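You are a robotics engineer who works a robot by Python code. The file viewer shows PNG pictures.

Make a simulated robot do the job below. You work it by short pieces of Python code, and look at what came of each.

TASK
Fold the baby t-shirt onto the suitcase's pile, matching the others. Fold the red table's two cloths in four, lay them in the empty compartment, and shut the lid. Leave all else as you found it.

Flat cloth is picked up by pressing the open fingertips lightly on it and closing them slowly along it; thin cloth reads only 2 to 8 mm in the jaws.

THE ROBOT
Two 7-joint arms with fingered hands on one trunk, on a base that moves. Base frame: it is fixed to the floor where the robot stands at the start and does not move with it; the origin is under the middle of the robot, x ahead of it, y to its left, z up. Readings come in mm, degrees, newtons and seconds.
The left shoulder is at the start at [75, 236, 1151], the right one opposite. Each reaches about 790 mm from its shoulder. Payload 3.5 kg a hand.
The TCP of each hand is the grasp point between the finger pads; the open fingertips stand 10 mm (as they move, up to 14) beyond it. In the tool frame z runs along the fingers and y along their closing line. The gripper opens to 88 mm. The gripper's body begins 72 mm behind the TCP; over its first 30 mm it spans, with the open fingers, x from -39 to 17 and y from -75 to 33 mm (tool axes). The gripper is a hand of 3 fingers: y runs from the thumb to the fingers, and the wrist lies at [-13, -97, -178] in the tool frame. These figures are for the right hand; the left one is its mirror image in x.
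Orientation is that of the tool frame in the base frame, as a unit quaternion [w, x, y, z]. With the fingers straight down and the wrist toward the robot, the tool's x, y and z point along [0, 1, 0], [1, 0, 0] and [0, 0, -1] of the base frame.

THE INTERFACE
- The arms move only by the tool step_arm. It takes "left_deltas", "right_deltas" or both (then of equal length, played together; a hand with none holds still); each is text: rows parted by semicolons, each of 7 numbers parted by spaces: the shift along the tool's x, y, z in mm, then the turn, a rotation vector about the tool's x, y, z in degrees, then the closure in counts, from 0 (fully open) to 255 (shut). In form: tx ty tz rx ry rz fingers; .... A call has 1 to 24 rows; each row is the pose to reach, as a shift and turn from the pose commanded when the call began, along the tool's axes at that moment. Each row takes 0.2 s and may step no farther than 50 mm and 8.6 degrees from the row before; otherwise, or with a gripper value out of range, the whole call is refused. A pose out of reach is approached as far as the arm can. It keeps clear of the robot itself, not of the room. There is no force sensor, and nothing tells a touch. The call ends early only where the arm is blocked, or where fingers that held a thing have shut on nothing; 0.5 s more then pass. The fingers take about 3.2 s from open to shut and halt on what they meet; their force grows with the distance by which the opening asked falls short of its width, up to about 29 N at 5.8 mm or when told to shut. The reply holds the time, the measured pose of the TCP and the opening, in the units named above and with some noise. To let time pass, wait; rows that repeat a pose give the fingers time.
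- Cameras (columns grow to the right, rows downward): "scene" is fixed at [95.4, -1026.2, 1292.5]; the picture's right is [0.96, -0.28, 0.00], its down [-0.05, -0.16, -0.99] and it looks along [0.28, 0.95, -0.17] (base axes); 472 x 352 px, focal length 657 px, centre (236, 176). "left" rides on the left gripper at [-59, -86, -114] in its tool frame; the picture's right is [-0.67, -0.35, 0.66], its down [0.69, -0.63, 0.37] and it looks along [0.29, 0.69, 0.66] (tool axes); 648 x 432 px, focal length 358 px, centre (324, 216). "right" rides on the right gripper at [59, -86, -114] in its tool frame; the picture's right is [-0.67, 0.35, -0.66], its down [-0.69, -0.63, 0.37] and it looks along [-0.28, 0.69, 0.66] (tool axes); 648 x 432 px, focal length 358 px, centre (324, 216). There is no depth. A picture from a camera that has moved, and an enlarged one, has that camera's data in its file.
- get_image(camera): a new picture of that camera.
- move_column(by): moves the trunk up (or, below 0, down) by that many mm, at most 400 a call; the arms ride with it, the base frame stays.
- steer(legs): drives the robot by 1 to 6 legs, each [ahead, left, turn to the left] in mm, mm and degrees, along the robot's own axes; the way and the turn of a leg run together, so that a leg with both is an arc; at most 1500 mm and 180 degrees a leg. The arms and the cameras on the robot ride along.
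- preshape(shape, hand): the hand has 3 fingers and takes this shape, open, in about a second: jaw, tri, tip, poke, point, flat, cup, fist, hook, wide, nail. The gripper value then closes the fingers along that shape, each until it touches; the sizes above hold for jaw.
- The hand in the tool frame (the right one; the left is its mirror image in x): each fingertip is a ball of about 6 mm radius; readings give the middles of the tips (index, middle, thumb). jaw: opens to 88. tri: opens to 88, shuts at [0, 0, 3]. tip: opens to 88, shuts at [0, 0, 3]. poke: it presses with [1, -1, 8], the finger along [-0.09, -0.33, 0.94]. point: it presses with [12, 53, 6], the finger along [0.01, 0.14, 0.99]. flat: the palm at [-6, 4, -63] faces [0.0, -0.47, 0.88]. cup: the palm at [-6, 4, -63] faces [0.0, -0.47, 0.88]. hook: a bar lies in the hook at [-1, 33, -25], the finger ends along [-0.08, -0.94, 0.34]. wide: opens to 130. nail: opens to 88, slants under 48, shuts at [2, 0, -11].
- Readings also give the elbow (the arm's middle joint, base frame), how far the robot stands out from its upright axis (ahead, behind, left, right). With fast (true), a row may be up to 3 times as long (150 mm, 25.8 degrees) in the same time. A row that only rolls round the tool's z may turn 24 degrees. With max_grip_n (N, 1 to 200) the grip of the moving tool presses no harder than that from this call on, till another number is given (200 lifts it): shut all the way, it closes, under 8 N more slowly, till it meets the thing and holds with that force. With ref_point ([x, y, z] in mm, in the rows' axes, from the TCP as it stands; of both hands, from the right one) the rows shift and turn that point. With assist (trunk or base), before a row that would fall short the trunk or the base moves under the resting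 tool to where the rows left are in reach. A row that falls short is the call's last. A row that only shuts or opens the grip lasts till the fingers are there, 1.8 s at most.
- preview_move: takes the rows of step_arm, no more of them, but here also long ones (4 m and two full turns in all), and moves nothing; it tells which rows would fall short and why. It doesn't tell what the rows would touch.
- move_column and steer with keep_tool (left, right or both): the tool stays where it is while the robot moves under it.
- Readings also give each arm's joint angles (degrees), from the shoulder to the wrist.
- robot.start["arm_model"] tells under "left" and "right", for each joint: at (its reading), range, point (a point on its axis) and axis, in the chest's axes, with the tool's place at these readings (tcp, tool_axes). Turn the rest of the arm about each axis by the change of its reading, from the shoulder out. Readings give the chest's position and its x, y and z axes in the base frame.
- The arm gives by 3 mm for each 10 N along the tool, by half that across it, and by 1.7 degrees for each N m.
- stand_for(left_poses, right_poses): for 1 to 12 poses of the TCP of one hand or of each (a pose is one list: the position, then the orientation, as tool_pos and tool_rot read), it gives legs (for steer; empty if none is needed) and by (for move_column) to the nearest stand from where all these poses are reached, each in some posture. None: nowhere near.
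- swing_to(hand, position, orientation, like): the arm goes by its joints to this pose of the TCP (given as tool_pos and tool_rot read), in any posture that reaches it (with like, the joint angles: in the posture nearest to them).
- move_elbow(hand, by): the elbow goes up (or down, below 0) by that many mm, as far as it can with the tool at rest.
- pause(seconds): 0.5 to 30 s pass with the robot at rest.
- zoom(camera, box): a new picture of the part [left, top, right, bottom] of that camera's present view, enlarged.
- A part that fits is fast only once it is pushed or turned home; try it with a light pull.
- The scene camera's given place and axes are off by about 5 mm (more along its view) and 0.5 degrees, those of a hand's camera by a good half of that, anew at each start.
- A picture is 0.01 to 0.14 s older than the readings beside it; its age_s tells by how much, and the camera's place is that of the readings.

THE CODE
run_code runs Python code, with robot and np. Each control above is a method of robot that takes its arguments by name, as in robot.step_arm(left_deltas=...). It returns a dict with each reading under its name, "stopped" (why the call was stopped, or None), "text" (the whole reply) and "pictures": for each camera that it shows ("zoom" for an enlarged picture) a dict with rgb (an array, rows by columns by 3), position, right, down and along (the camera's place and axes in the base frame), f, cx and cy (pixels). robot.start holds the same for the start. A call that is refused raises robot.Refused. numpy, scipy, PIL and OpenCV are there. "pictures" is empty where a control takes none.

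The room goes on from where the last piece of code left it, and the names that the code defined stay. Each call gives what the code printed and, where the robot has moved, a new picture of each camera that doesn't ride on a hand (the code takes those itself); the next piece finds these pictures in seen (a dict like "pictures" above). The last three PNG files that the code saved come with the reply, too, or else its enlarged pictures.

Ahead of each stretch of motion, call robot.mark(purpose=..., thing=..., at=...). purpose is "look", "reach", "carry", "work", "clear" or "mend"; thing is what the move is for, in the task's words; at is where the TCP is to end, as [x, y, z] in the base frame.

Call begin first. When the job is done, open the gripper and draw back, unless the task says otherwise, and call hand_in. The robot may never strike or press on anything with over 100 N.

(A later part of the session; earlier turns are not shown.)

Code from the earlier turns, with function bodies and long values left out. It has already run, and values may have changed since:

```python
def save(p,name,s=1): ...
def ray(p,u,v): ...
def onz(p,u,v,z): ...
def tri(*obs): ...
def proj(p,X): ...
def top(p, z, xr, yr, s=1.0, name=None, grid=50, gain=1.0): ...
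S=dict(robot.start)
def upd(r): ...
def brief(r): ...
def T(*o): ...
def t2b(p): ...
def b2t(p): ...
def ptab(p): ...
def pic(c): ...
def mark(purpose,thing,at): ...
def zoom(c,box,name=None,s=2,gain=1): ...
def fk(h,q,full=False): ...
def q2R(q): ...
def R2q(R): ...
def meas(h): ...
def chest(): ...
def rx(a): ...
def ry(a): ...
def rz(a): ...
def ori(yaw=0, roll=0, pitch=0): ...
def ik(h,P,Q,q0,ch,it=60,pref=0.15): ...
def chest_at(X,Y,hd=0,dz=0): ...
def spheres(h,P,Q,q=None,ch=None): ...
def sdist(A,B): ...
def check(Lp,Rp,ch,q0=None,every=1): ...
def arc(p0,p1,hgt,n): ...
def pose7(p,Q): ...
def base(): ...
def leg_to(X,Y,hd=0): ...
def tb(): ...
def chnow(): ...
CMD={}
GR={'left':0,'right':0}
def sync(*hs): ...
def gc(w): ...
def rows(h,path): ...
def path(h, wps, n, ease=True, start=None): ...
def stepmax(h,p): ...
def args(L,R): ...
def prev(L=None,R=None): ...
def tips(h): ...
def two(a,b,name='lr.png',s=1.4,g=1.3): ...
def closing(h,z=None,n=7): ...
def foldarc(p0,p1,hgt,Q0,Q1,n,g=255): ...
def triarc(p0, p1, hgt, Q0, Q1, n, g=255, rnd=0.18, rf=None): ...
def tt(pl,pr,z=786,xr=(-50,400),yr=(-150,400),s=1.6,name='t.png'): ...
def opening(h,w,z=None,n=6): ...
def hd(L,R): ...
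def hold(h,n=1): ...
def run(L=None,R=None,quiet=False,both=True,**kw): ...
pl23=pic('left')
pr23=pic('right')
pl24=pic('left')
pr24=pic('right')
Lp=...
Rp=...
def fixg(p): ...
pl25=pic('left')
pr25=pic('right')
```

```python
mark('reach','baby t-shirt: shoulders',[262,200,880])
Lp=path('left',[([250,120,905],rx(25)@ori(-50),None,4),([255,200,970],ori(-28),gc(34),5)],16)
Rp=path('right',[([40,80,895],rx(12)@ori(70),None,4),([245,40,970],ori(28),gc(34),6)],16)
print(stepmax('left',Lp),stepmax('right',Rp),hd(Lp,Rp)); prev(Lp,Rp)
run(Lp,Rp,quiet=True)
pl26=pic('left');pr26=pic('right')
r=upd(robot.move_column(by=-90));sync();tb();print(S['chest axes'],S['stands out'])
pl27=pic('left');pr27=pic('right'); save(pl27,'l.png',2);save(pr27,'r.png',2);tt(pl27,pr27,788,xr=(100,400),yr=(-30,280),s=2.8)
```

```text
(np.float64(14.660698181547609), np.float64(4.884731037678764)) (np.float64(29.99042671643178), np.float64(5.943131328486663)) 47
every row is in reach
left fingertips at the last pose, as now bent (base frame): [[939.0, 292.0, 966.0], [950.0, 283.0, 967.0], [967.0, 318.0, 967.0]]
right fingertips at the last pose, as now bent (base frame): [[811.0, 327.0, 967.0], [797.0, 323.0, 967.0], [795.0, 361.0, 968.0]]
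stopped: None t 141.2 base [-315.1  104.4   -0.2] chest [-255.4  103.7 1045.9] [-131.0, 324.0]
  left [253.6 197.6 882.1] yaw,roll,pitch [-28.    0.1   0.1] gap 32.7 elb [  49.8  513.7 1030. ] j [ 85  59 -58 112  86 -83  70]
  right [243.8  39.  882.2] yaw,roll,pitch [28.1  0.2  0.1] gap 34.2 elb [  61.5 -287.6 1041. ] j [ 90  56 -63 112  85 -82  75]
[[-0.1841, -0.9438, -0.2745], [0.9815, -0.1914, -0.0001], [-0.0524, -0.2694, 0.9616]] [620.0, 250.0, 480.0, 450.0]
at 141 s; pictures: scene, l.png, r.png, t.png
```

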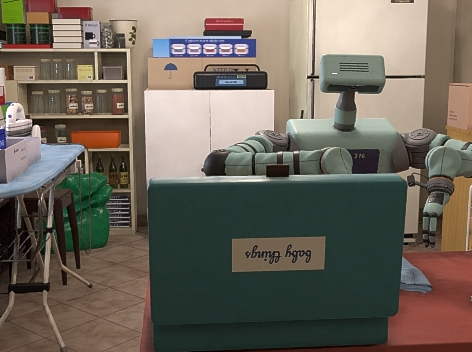

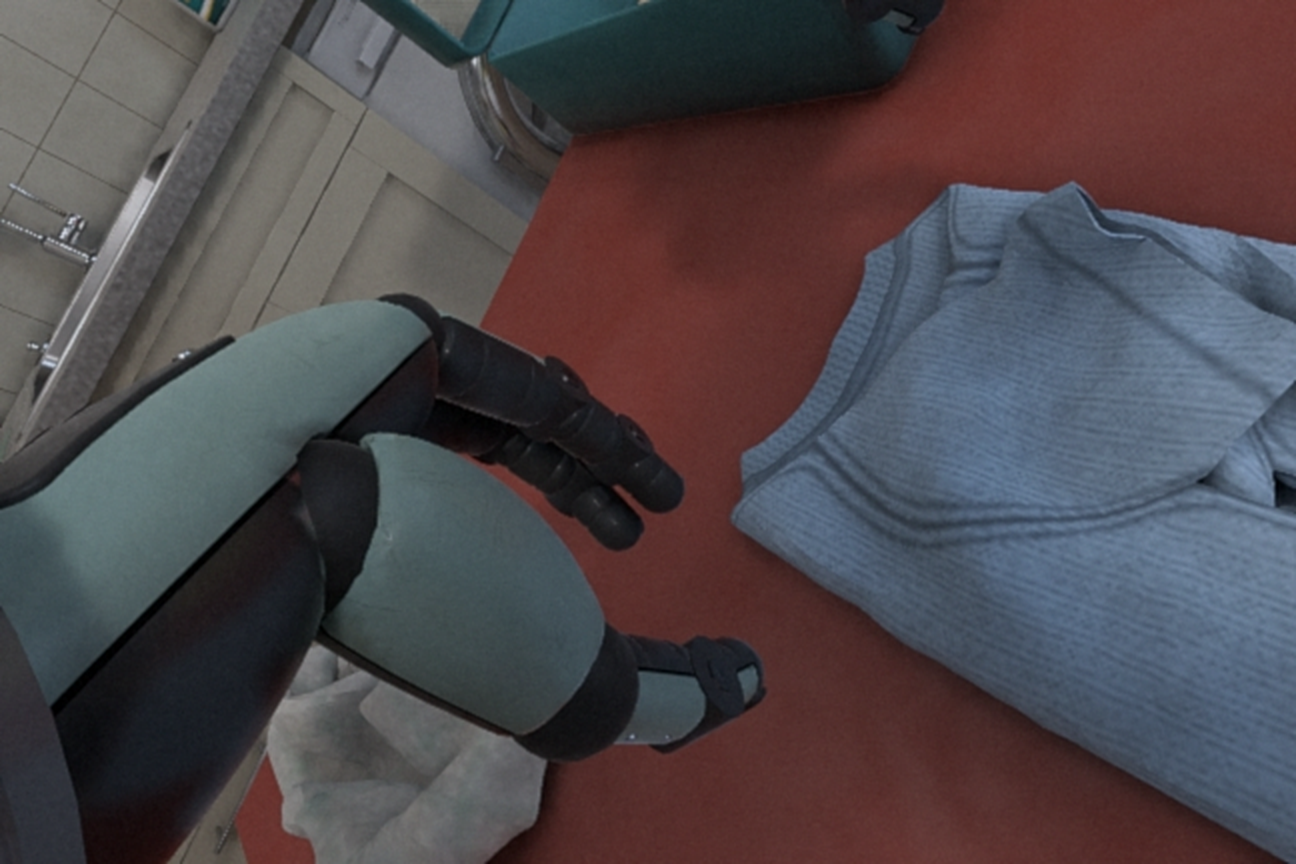

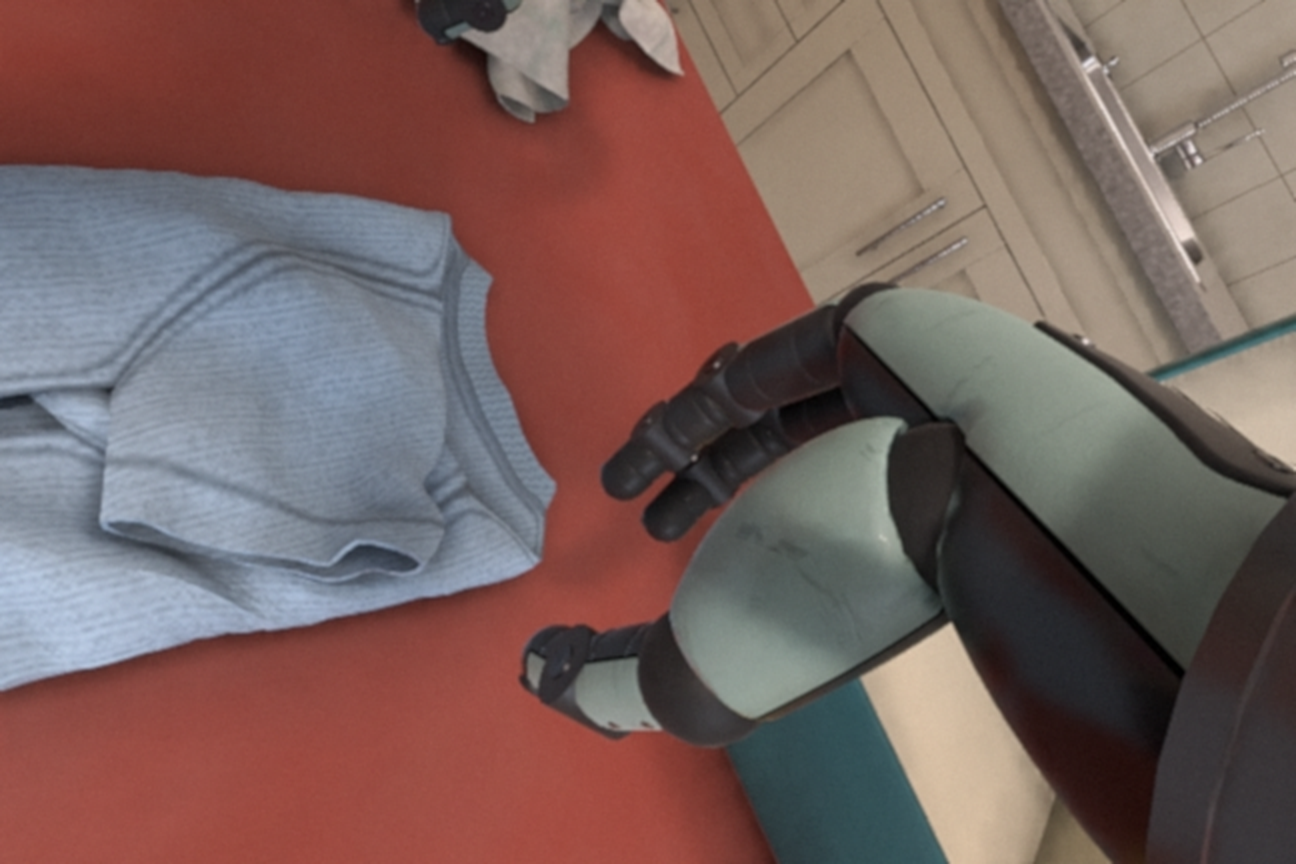

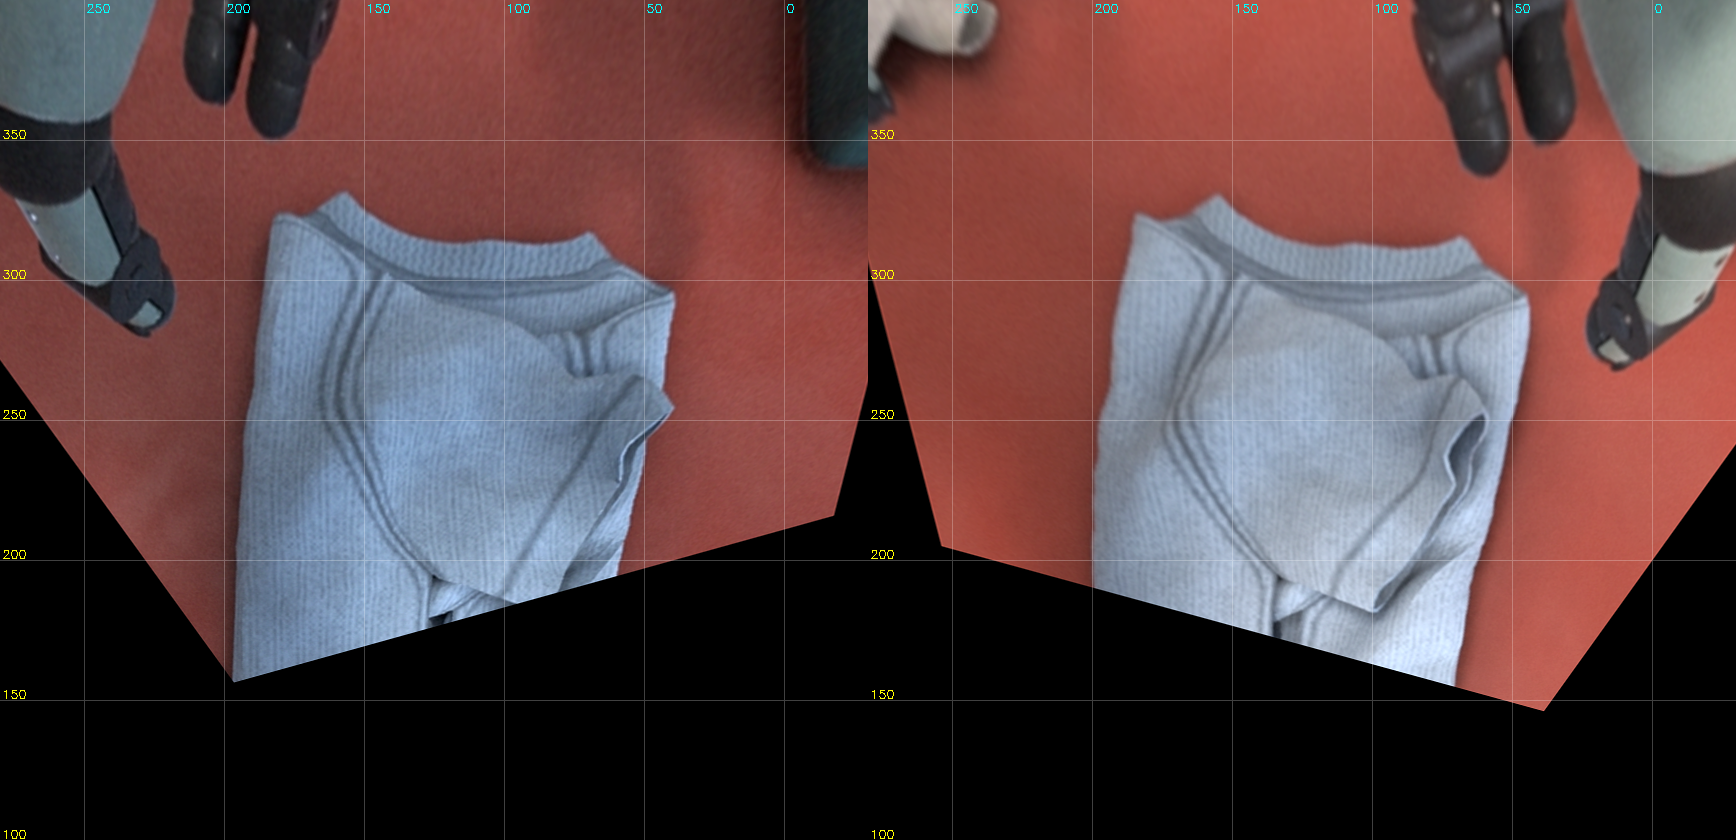

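```python
mark('reach','baby t-shirt: shoulders',[297,172,791])
Lp=path('left',[([296,173,818],ori(-22),gc(27),3),([297,172,791],None,None,1.3)],10)
Rp=path('right',[([273,55,825],ori(22),gc(27),3),([274,56,792],None,None,1.3)],10)
print(stepmax('left',Lp),stepmax('right',Rp),hd(Lp,Rp)); prev(Lp,Rp)
run(Lp,Rp); print(tips('left'),tips('right'))
def shut(h,n=7,z=None):
    P,Q=CMD[h];P=P.copy()
    if z is not None: P[2]=z
    gs=[g for g in np.arange(GR[h]+18,240,18)]
    return [(P,Q,g) for g in gs+[250]*max(4,n-len(gs))]
mark('work','baby t-shirt: pinch the shoulders',[297,172,791])
run(shut('left'),shut('right'),max_grip_n=7); print(S['left_fingertips'],S['right_fingertips'])
zl=zoom('left',[250,170,520,350],'l.png',gain=1.4);zr=zoom('right',[130,170,400,350],'r.png')
```

```text
(np.float64(14.859535314951243), np.float64(1.118071798470304)) (np.float64(12.50764442682978), np.float64(1.146476159226171)) 26
every row is in reach
left fingertips at the last pose, as now bent (base frame): [[905.0, 249.0, 785.0], [917.0, 242.0, 786.0], [934.0, 285.0, 786.0]]
right fingertips at the last pose, as now bent (base frame): [[821.0, 288.0, 787.0], [806.0, 285.0, 787.0], [806.0, 332.0, 788.0]]
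stopped: None t 143.6 base [-315.1  104.4   -0.2] chest [-256.1  103.5 1046.1] [-131.0, 324.0]
  left [297.9 171.8 792.2] yaw,roll,pitch [-22.3  -0.1  -0.2] gap 28.5 elb [ 66.5 469.  975. ] j [ 80  47 -62  97  71 -77  70]
  right [274.4  55.6 791.1] yaw,roll,pitch [22.  -0.   0.1] gap 27.4 elb [  70.5 -255.2  984. ] j [ 83  46 -68 102  69 -78  79]
   err left [ 0.9 -0.2  1.2]   err right [ 0.4 -0.4 -0.9]
[[314.2 160.3 789.6]
 [318.4 173.3 789.7]
 [279.2 179.4 790.1]] [[290.2  67.1 788.8]
 [295.6  54.1 788.7]
 [256.7  48.5 789. ]]
stopped: None t 145.8 base [-315.1  104.4   -0.2] chest [-255.3  103.5 1045.8] [-131.0, 324.0]
  left [298.3 171.7 791.2] yaw,roll,pitch [-22.3  -0.2  -0.2] gap 14.8 elb [ 66.4 469.  974. ] j [ 80  46 -62  97  71 -77  71]
  right [275.   55.6 790.3] yaw,roll,pitch [21.9  0.  -0. ] gap 12.5 elb [  70.5 -255.2  984. ] j [ 83  46 -68 102  69 -78  79]
   err left [ 1.3 -0.3  0.2]   err right [ 1.  -0.4 -1.7]
[[-5.1, 10.4, 1.3], [8.7, 12.2, 1.9], [-0.7, -7.8, 0.2]] [[5.3, 9.4, 1.7], [-8.8, 10.2, 2.1], [1.7, -6.0, -0.1]]
at 146 s; pictures: scene, l.png, r.png
```

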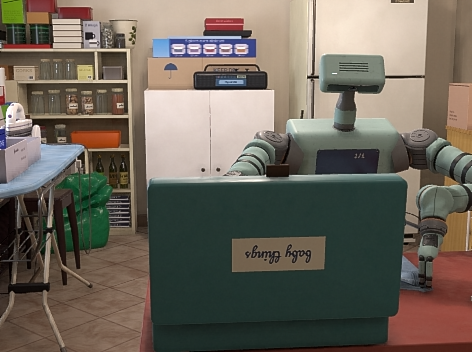

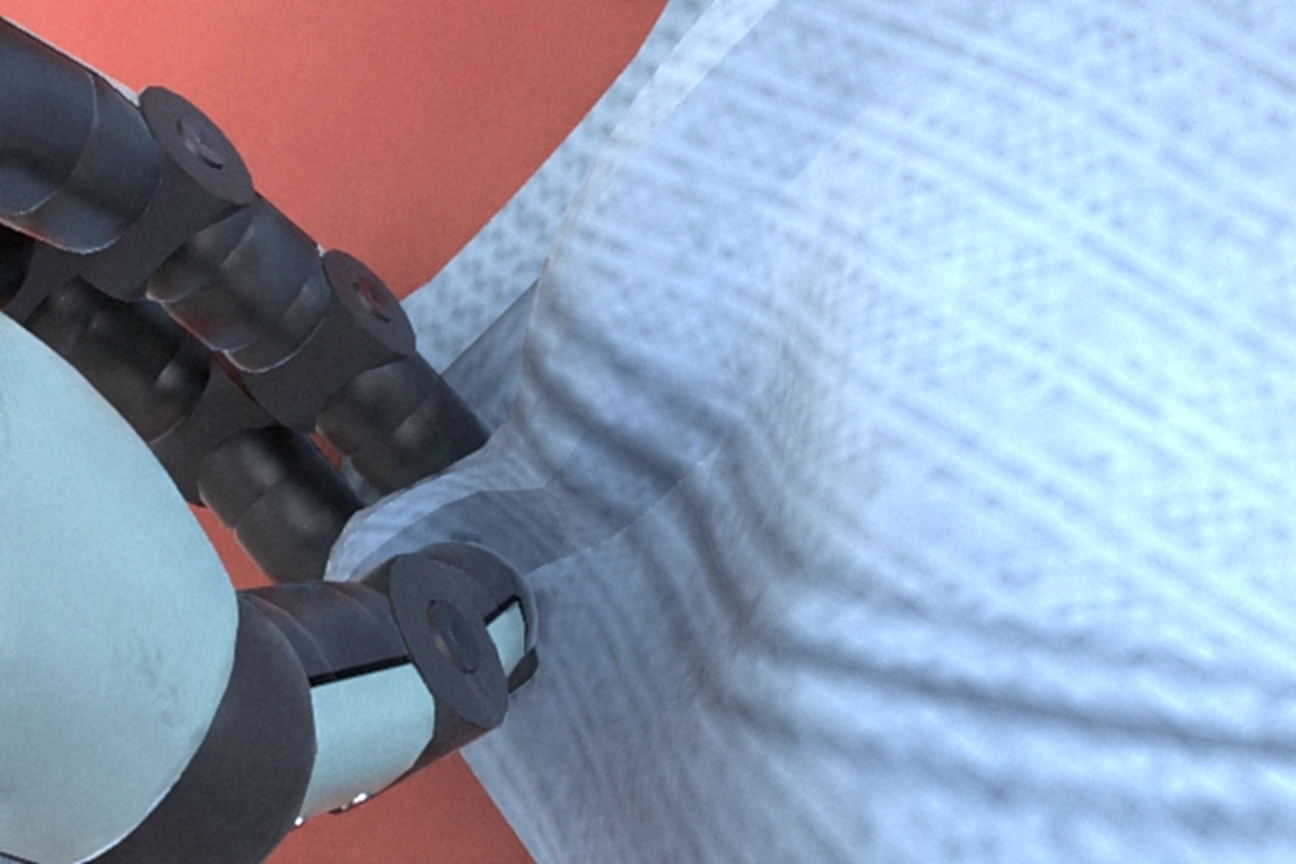

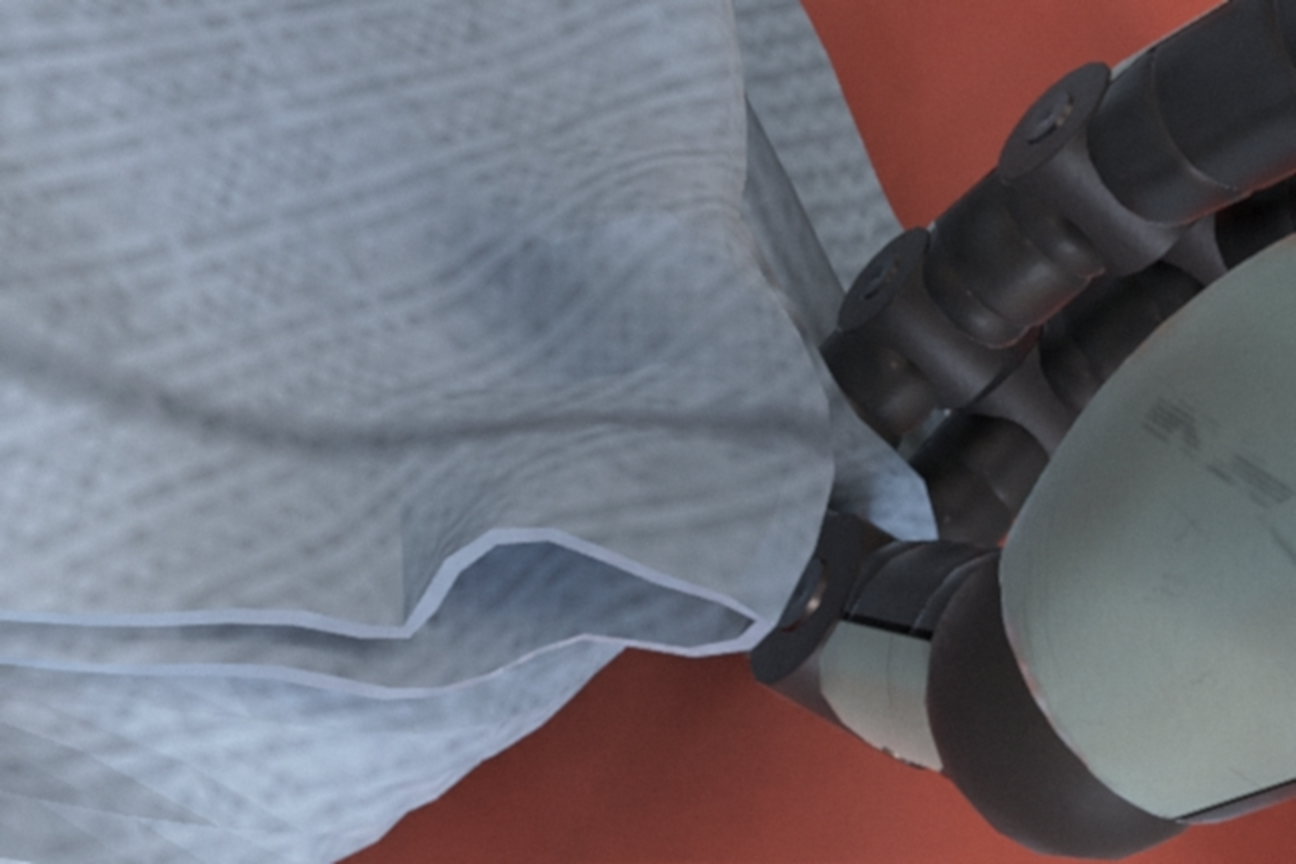

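```python
def W(X,Y,Z,yaw,p): return ([X,Y,Z],ry(-p)@ori(yaw))
L1=path('left',[W(314,178,800,-22,0)+(None,1),W(240,183,868,-22,10)+(None,2.2),W(170,186,930,-24,20)+(None,2)],18)
R1=path('right',[W(308,62,800,22,0)+(None,1),W(238,68,868,22,10)+(None,2.2),W(170,72,930,24,20)+(None,2)],18)
L2=path('left',[W(105,187,912,-26,28),W(56,187,866,-28,34),W(42,187,822,-28,36)],14,start=L1[-1])
R2=path('right',[W(105,73,912,26,28),W(56,73,866,28,34),W(42,73,822,28,36)],14,start=R1[-1])
print(stepmax('left',L1),stepmax('right',R1),hd(L1+L2,R1+R2)); prev((L1+L2)[1::2],(R1+R2)[1::2])
mark('work','baby t-shirt: fold the top half over',[42,187,822])
run(L1,R1); print(S['left_fingertips'],S['right_fingertips'])
pl28=pic('left');pr28=pic('right'); save(pl28,'l.png',2);save(pr28,'r.png',2);tt(pl28,pr28,788)
```

```text
(np.float64(21.834414945259436), np.float64(1.8147094868565405)) (np.float64(21.239413387100218), np.float64(1.8147094868565379)) 21
left hand would fall short: row 10, 11, 12, 13, 14, 15, 16 (row 10: joint 4 at its end (1 is at the shoulder); short by 6.0 mm and 1.0 degrees; the last pose is in reach with the trunk moved by 50.0 mm; with assist the robot looks for a place from which the rows are in reach)
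right hand would fall short: row 11, 12, 13, 14, 15, 16 (row 11: joint 4 at its end (1 is at the shoulder); short by 5.0 mm and 1.0 degrees; the last pose is in reach with the trunk moved by 50.0 mm; with assist the robot looks for a place from which the rows are in reach)
left fingertips at the last pose, as now bent (base frame): [[976.0, 509.0, 822.0], [985.0, 500.0, 828.0], [988.0, 518.0, 817.0]]
right fingertips at the last pose, as now bent (base frame): [[880.0, 527.0, 821.0], [867.0, 524.0, 826.0], [872.0, 539.0, 816.0]]
stopped: None t 149.9 base [-315.1  104.4   -0.2] chest [-254.9  103.8 1045.2] [-131.0, 324.0]
  left [171.  186.7 928. ] yaw,roll,pitch [-25.6   8.2  18. ] gap 12.5 elb [  42.8  523.5 1043. ] j [  87   62  -58  142   71 -103  104]
  right [171.   72.2 927.9] yaw,roll,pitch [25.3 -8.5 18.2] gap 11.8 elb [  75.8 -261.4 1055. ] j [  95   51  -66  137   73 -110  113]
   err left [ 1.   0.7 -2. ]   err right [ 1.   0.2 -2.1]
[[-5.4, 9.7, 2.1], [9.2, 10.3, 1.9], [-1.2, -5.1, 0.3]] [[5.3, 9.4, 1.7], [-8.9, 10.4, 2.9], [1.7, -6.0, -0.1]]
at 150 s; pictures: scene, l.png, r.png, t.png
```

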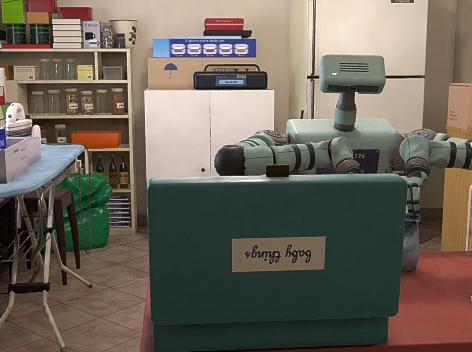

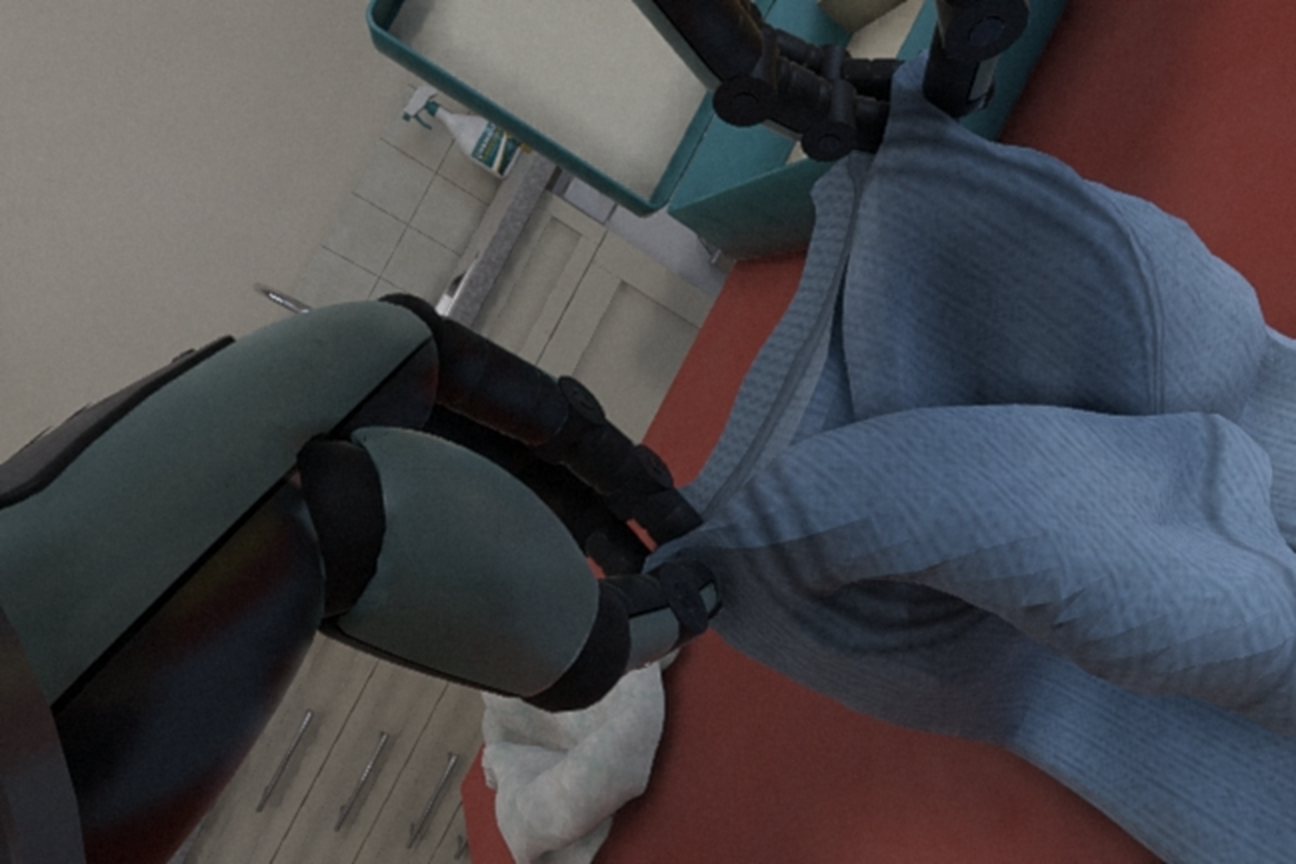

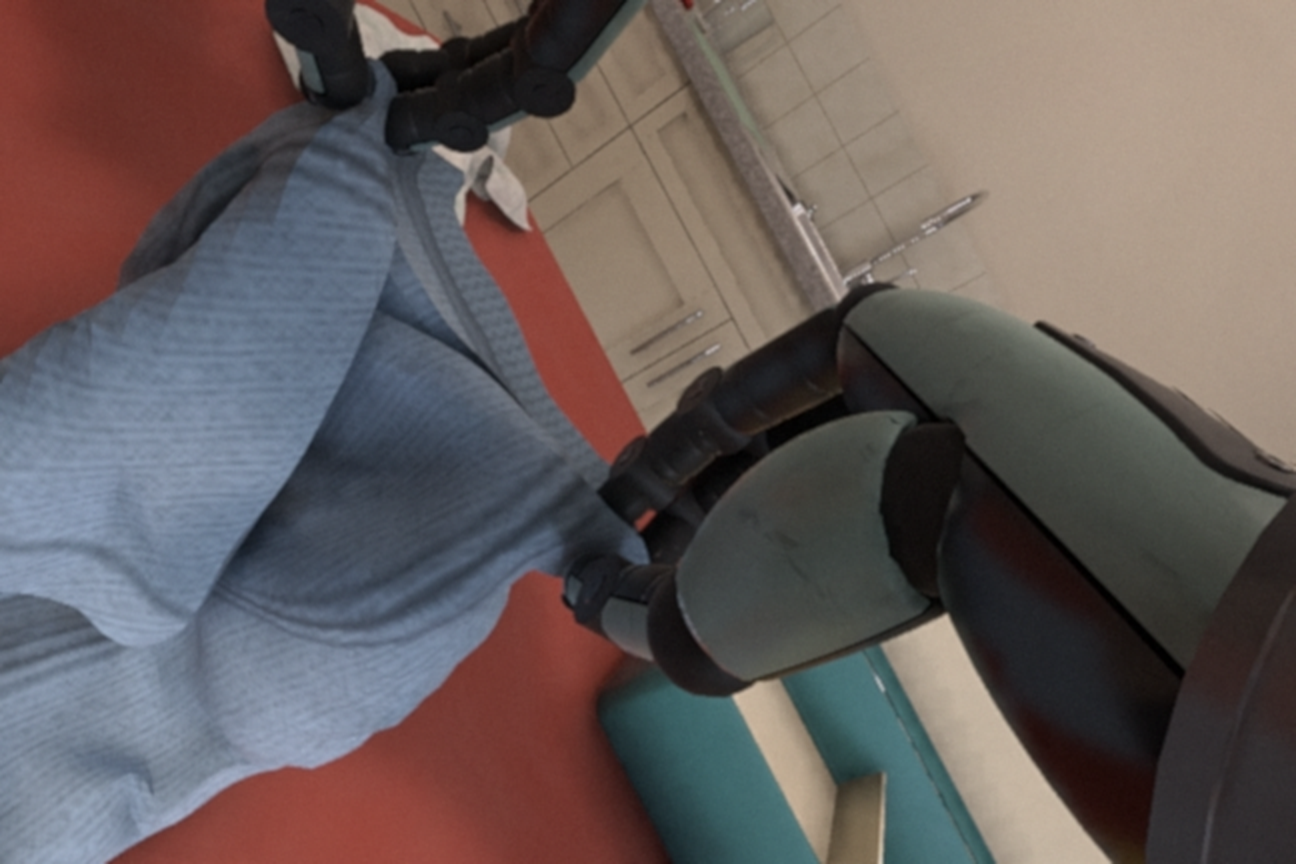

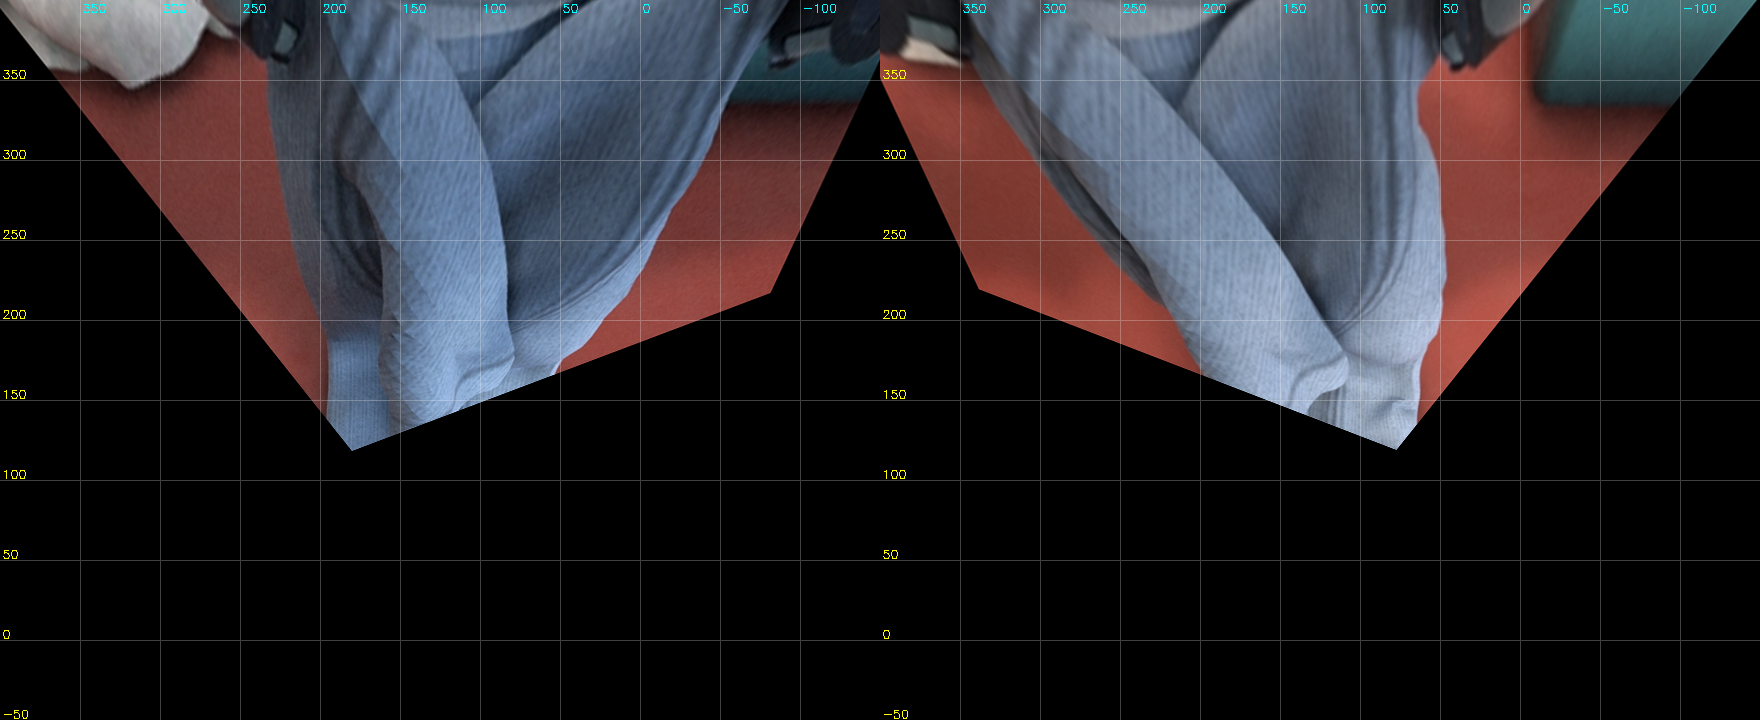

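```python
r=upd(robot.steer(legs=[leg_to(-425,125)],keep_tool='both'));sync();tb()
L2=path('left',[W(105,187,910,-26,28),W(58,187,866,-28,34),W(46,187,826,-28,36)],14)
R2=path('right',[W(105,73,910,26,28),W(58,73,866,28,34),W(46,73,826,28,36)],14)
r=robot.preview_move(**args(L2,R2));print(r['text'][:400])
if 'every row is in reach' in r['text']:
    run(L2,R2); print(S['left_fingertips'],S['right_fingertips'])
    pl29=pic('left');pr29=pic('right'); save(pl29,'l.png',2);save(pr29,'r.png',2);tt(pl29,pr29,790,xr=(-60,260),yr=(-30,280),s=2.8)
```

```text
stopped: None t 153.0 base [-421.6  124.4    0.1] chest [-365.7  124.9 1045.2] [-131.0, 324.0]
  left [170.3 186.3 928.6] yaw,roll,pitch [-25.5   8.3  18.2] gap 12.5 elb [ -46.5  511.4 1027. ] j [ 87  54 -58 117  64 -88  83]
  right [170.1  71.7 927.2] yaw,roll,pitch [25.3 -8.5 18.2] gap 11.8 elb [ -43.2 -256.8 1039. ] j [ 91  54 -62 116  64 -87  85]
every row is in reach
left fingertips at the last pose, as now bent (base frame): [[974.0, 506.0, 827.0], [985.0, 498.0, 832.0], [986.0, 514.0, 823.0]]
right fingertips at the last pose, as now bent (base frame): [[879.0, 525.0, 828.0], [866.0, 521.0, 831.0], [871.0, 537.0, 823.0]]
stopped: None t 156.7 base [-421.4  124.4    0.1] chest [-366.3  124.6 1045.7] [-131.0, 324.0]
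  left [ 46.2 186.4 825.6] yaw,roll,pitch [-33.1  18.8  31. ] gap 8.4 elb [-87.2 527.  923. ] j [  66   51  -74  141   23 -105  101]
  right [ 45.3  73.1 825.5] yaw,roll,pitch [ 33.3 -18.7  30.9] gap 11.8 elb [ -72.1 -265.4  937. ] j [  71   49  -79  140   25 -108  106]
   err left [ 0.2 -0.6 -0.4]   err right [-0.7  0.1 -0.5]
[[-5.0, 8.3, 3.5], [9.1, 8.9, 2.0], [-1.1, -5.3, 1.4]] [[5.3, 9.4, 1.7], [-8.9, 10.4, 2.9], [1.7, -6.0, -0.1]]
at 157 s; pictures: scene, l.png, r.png, t.png
```

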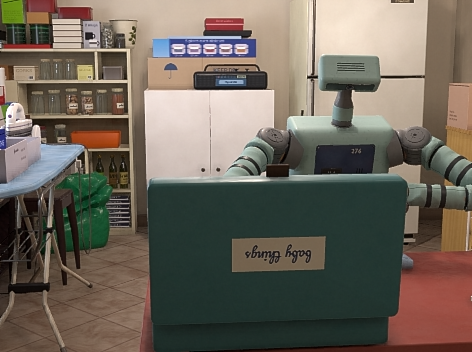

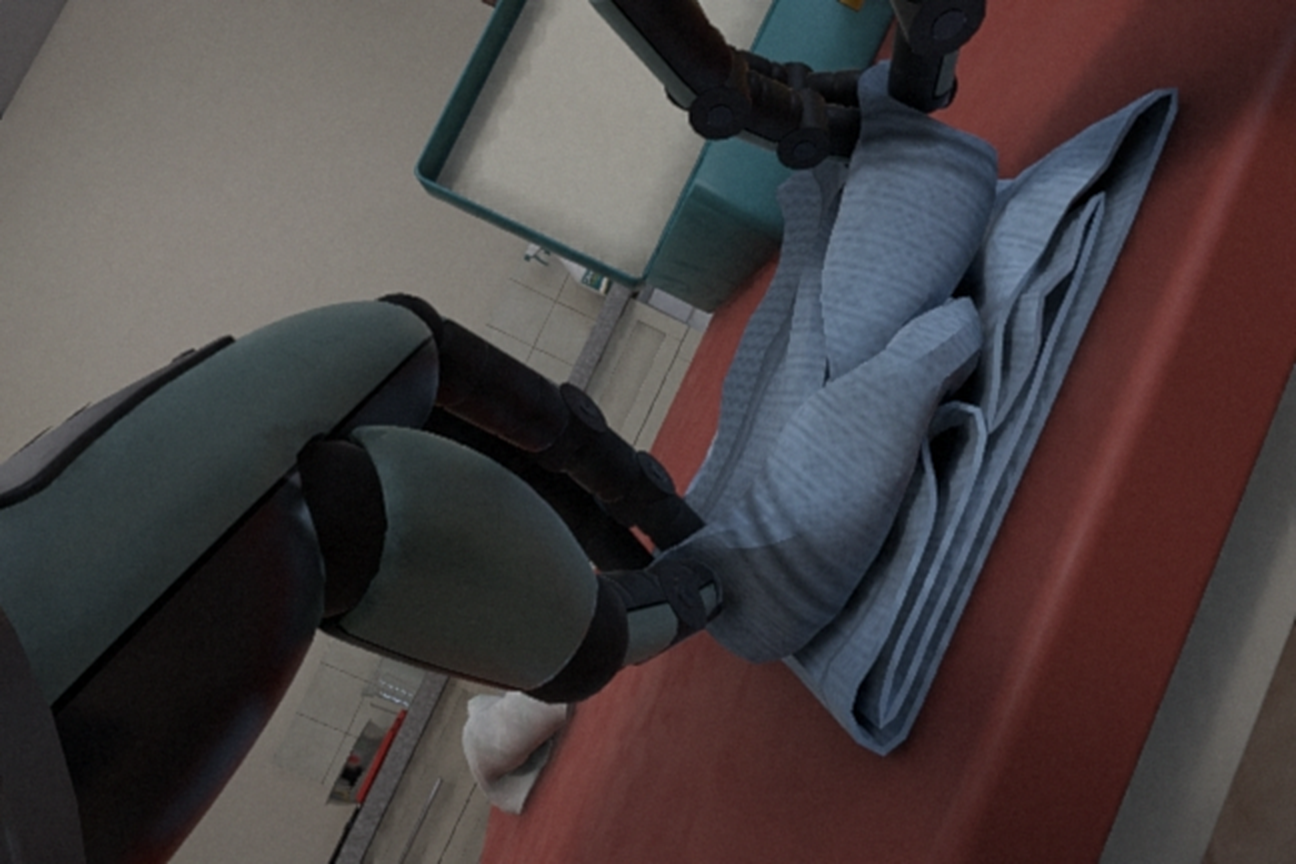

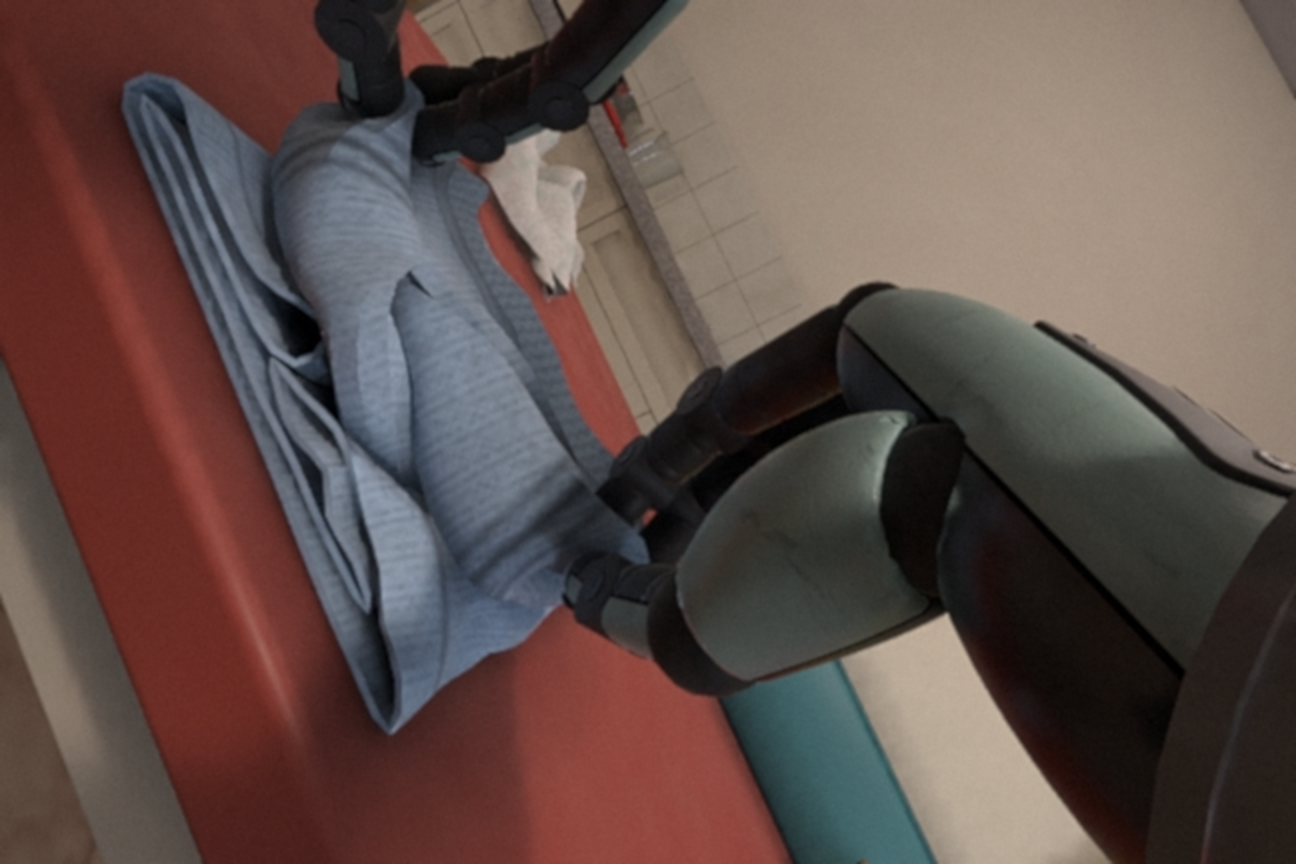

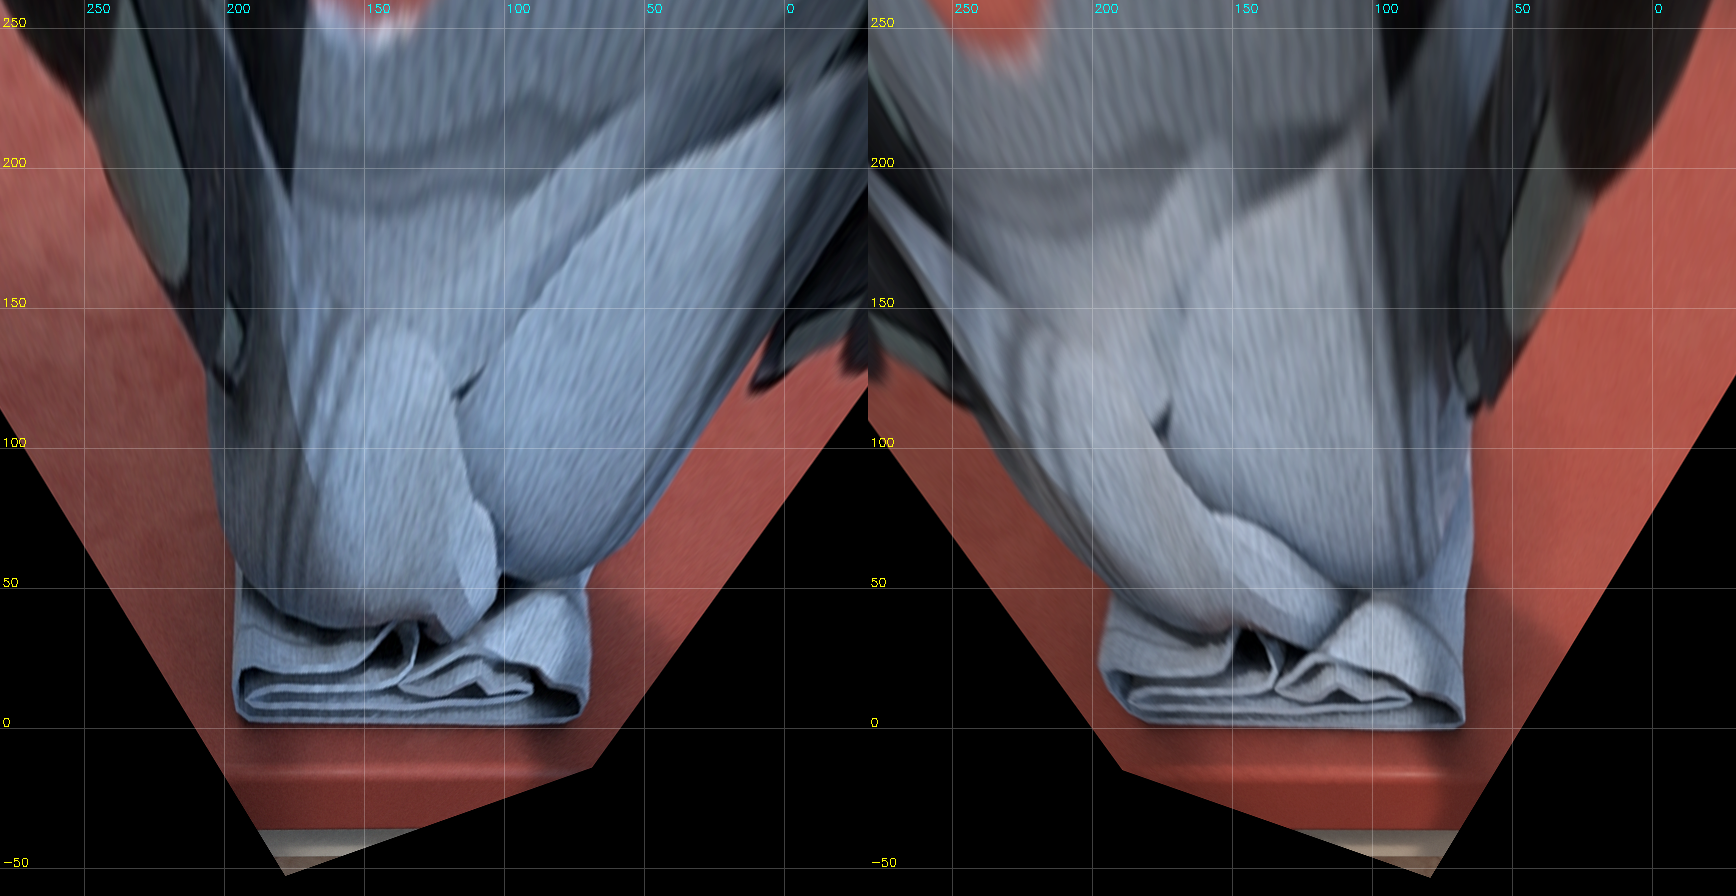

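```python
zs=zoom('scene',[385,225,445,285],'s.png')
print('hemL',end=' ');T((pl29,885,755),(pr29,123,105))
print('hemR',end=' ');T((pl29,1174,90),(pr29,392,735))
print('collarR',end=' ');T((pl29,778,188),(pr29,622,470))
print('bulge tip',end=' ');T((pl29,968,297),(pr29,410,487))
for X in (140,160,180,200): print(X,proj(zs,[X,195,795])*2)
print(S['left_fingertips'])
```

```text
hemL [ 23.  199.1 778.4] [1.0, 1.0]
hemR [ 13.2  65.1 784.1] [0.7, 0.7]
collarR [ 66.   91.8 834.2] [3.2, 3.2]
bulge tip [ 39.2 106.6 792.9] [0.4, 0.4]
140 [342.  408.5]
160 [374.  435.4]
180 [406.9 463. ]
200 [440.5 491.2]
[[-5.0, 8.3, 3.5], [9.1, 8.9, 2.0], [-1.1, -5.3, 1.4]]
at 160 s; pictures: s.png
```

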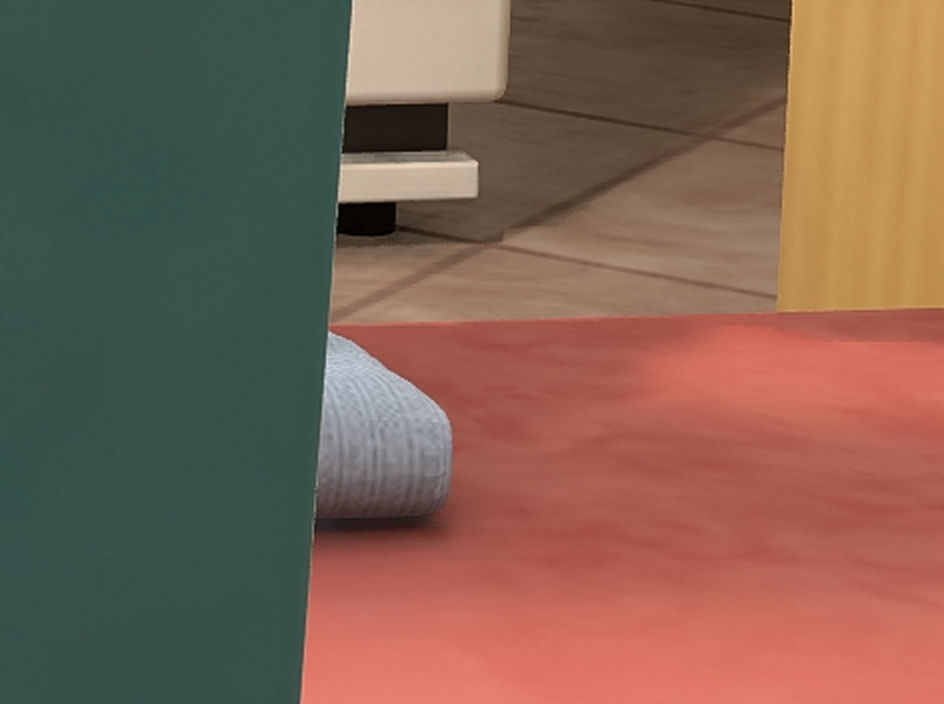

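```python
r=upd(robot.steer(legs=[leg_to(-475,125)],keep_tool='both'));sync()
def rel(Y,yaw):
    return [W(24,Y,816,yaw,37)+(250,2),W(22,Y,816,yaw,37)+(gc(28),3),W(-4,Y,814,yaw,35)+(None,2.2),W(-10,Y,850,yaw,25)+(None,3)]
L2=fixg(path('left',rel(187,-28),17,ease=False));R2=fixg(path('right',rel(73,28),17,ease=False))
r=robot.preview_move(**args(L2,R2));print(r['text'][:400])
if 'every row is in reach' in r['text']:
    mark('clear','baby t-shirt: lay the collar end down and let go',[-10,187,850])
    run(L2,R2); print(S['left_fingertips'],S['right_fingertips'])
    pl30=pic('left');pr30=pic('right'); save(pl30,'l.png',2);save(pr30,'r.png',2);tt(pl30,pr30,800,xr=(-60,260),yr=(-30,280),s=2.8)
```

```text
every row is in reach
left fingertips at the last pose, as now bent (base frame): [[985.0, 561.0, 849.0], [996.0, 553.0, 853.0], [997.0, 569.0, 847.0]]
right fingertips at the last pose, as now bent (base frame): [[890.0, 579.0, 851.0], [877.0, 575.0, 853.0], [882.0, 592.0, 848.0]]
stopped: None t 169.6 base [-471.1  123.2    0. ] chest [-419.4  125.5 1045.9] [-131.0, 323.0]
  left [ -9.4 186.6 850.2] yaw,roll,pitch [-30.5  12.4  21.8] gap 28.5 elb [-125.1  527.9  957. ] j [  72   53  -66  143   46 -106  101]
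  right [ -9.7  73.3 850. ] yaw,roll,pitch [ 30.5 -12.4  22.1] gap 28.9 elb [-115.5 -267.8  971. ] j [  77   52  -70  142   47 -107  105]
   err left [ 0.6 -0.4  0.2]   err right [0.3 0.3 0. ]
[[-5.6, 18.5, 2.9], [10.5, 20.0, 3.2], [1.3, -21.8, 1.4]] [[4.8, 20.3, 3.6], [-8.8, 20.0, 3.0], [-0.2, -20.6, 2.0]]
at 170 s; pictures: scene, l.png, r.png, t.png
```

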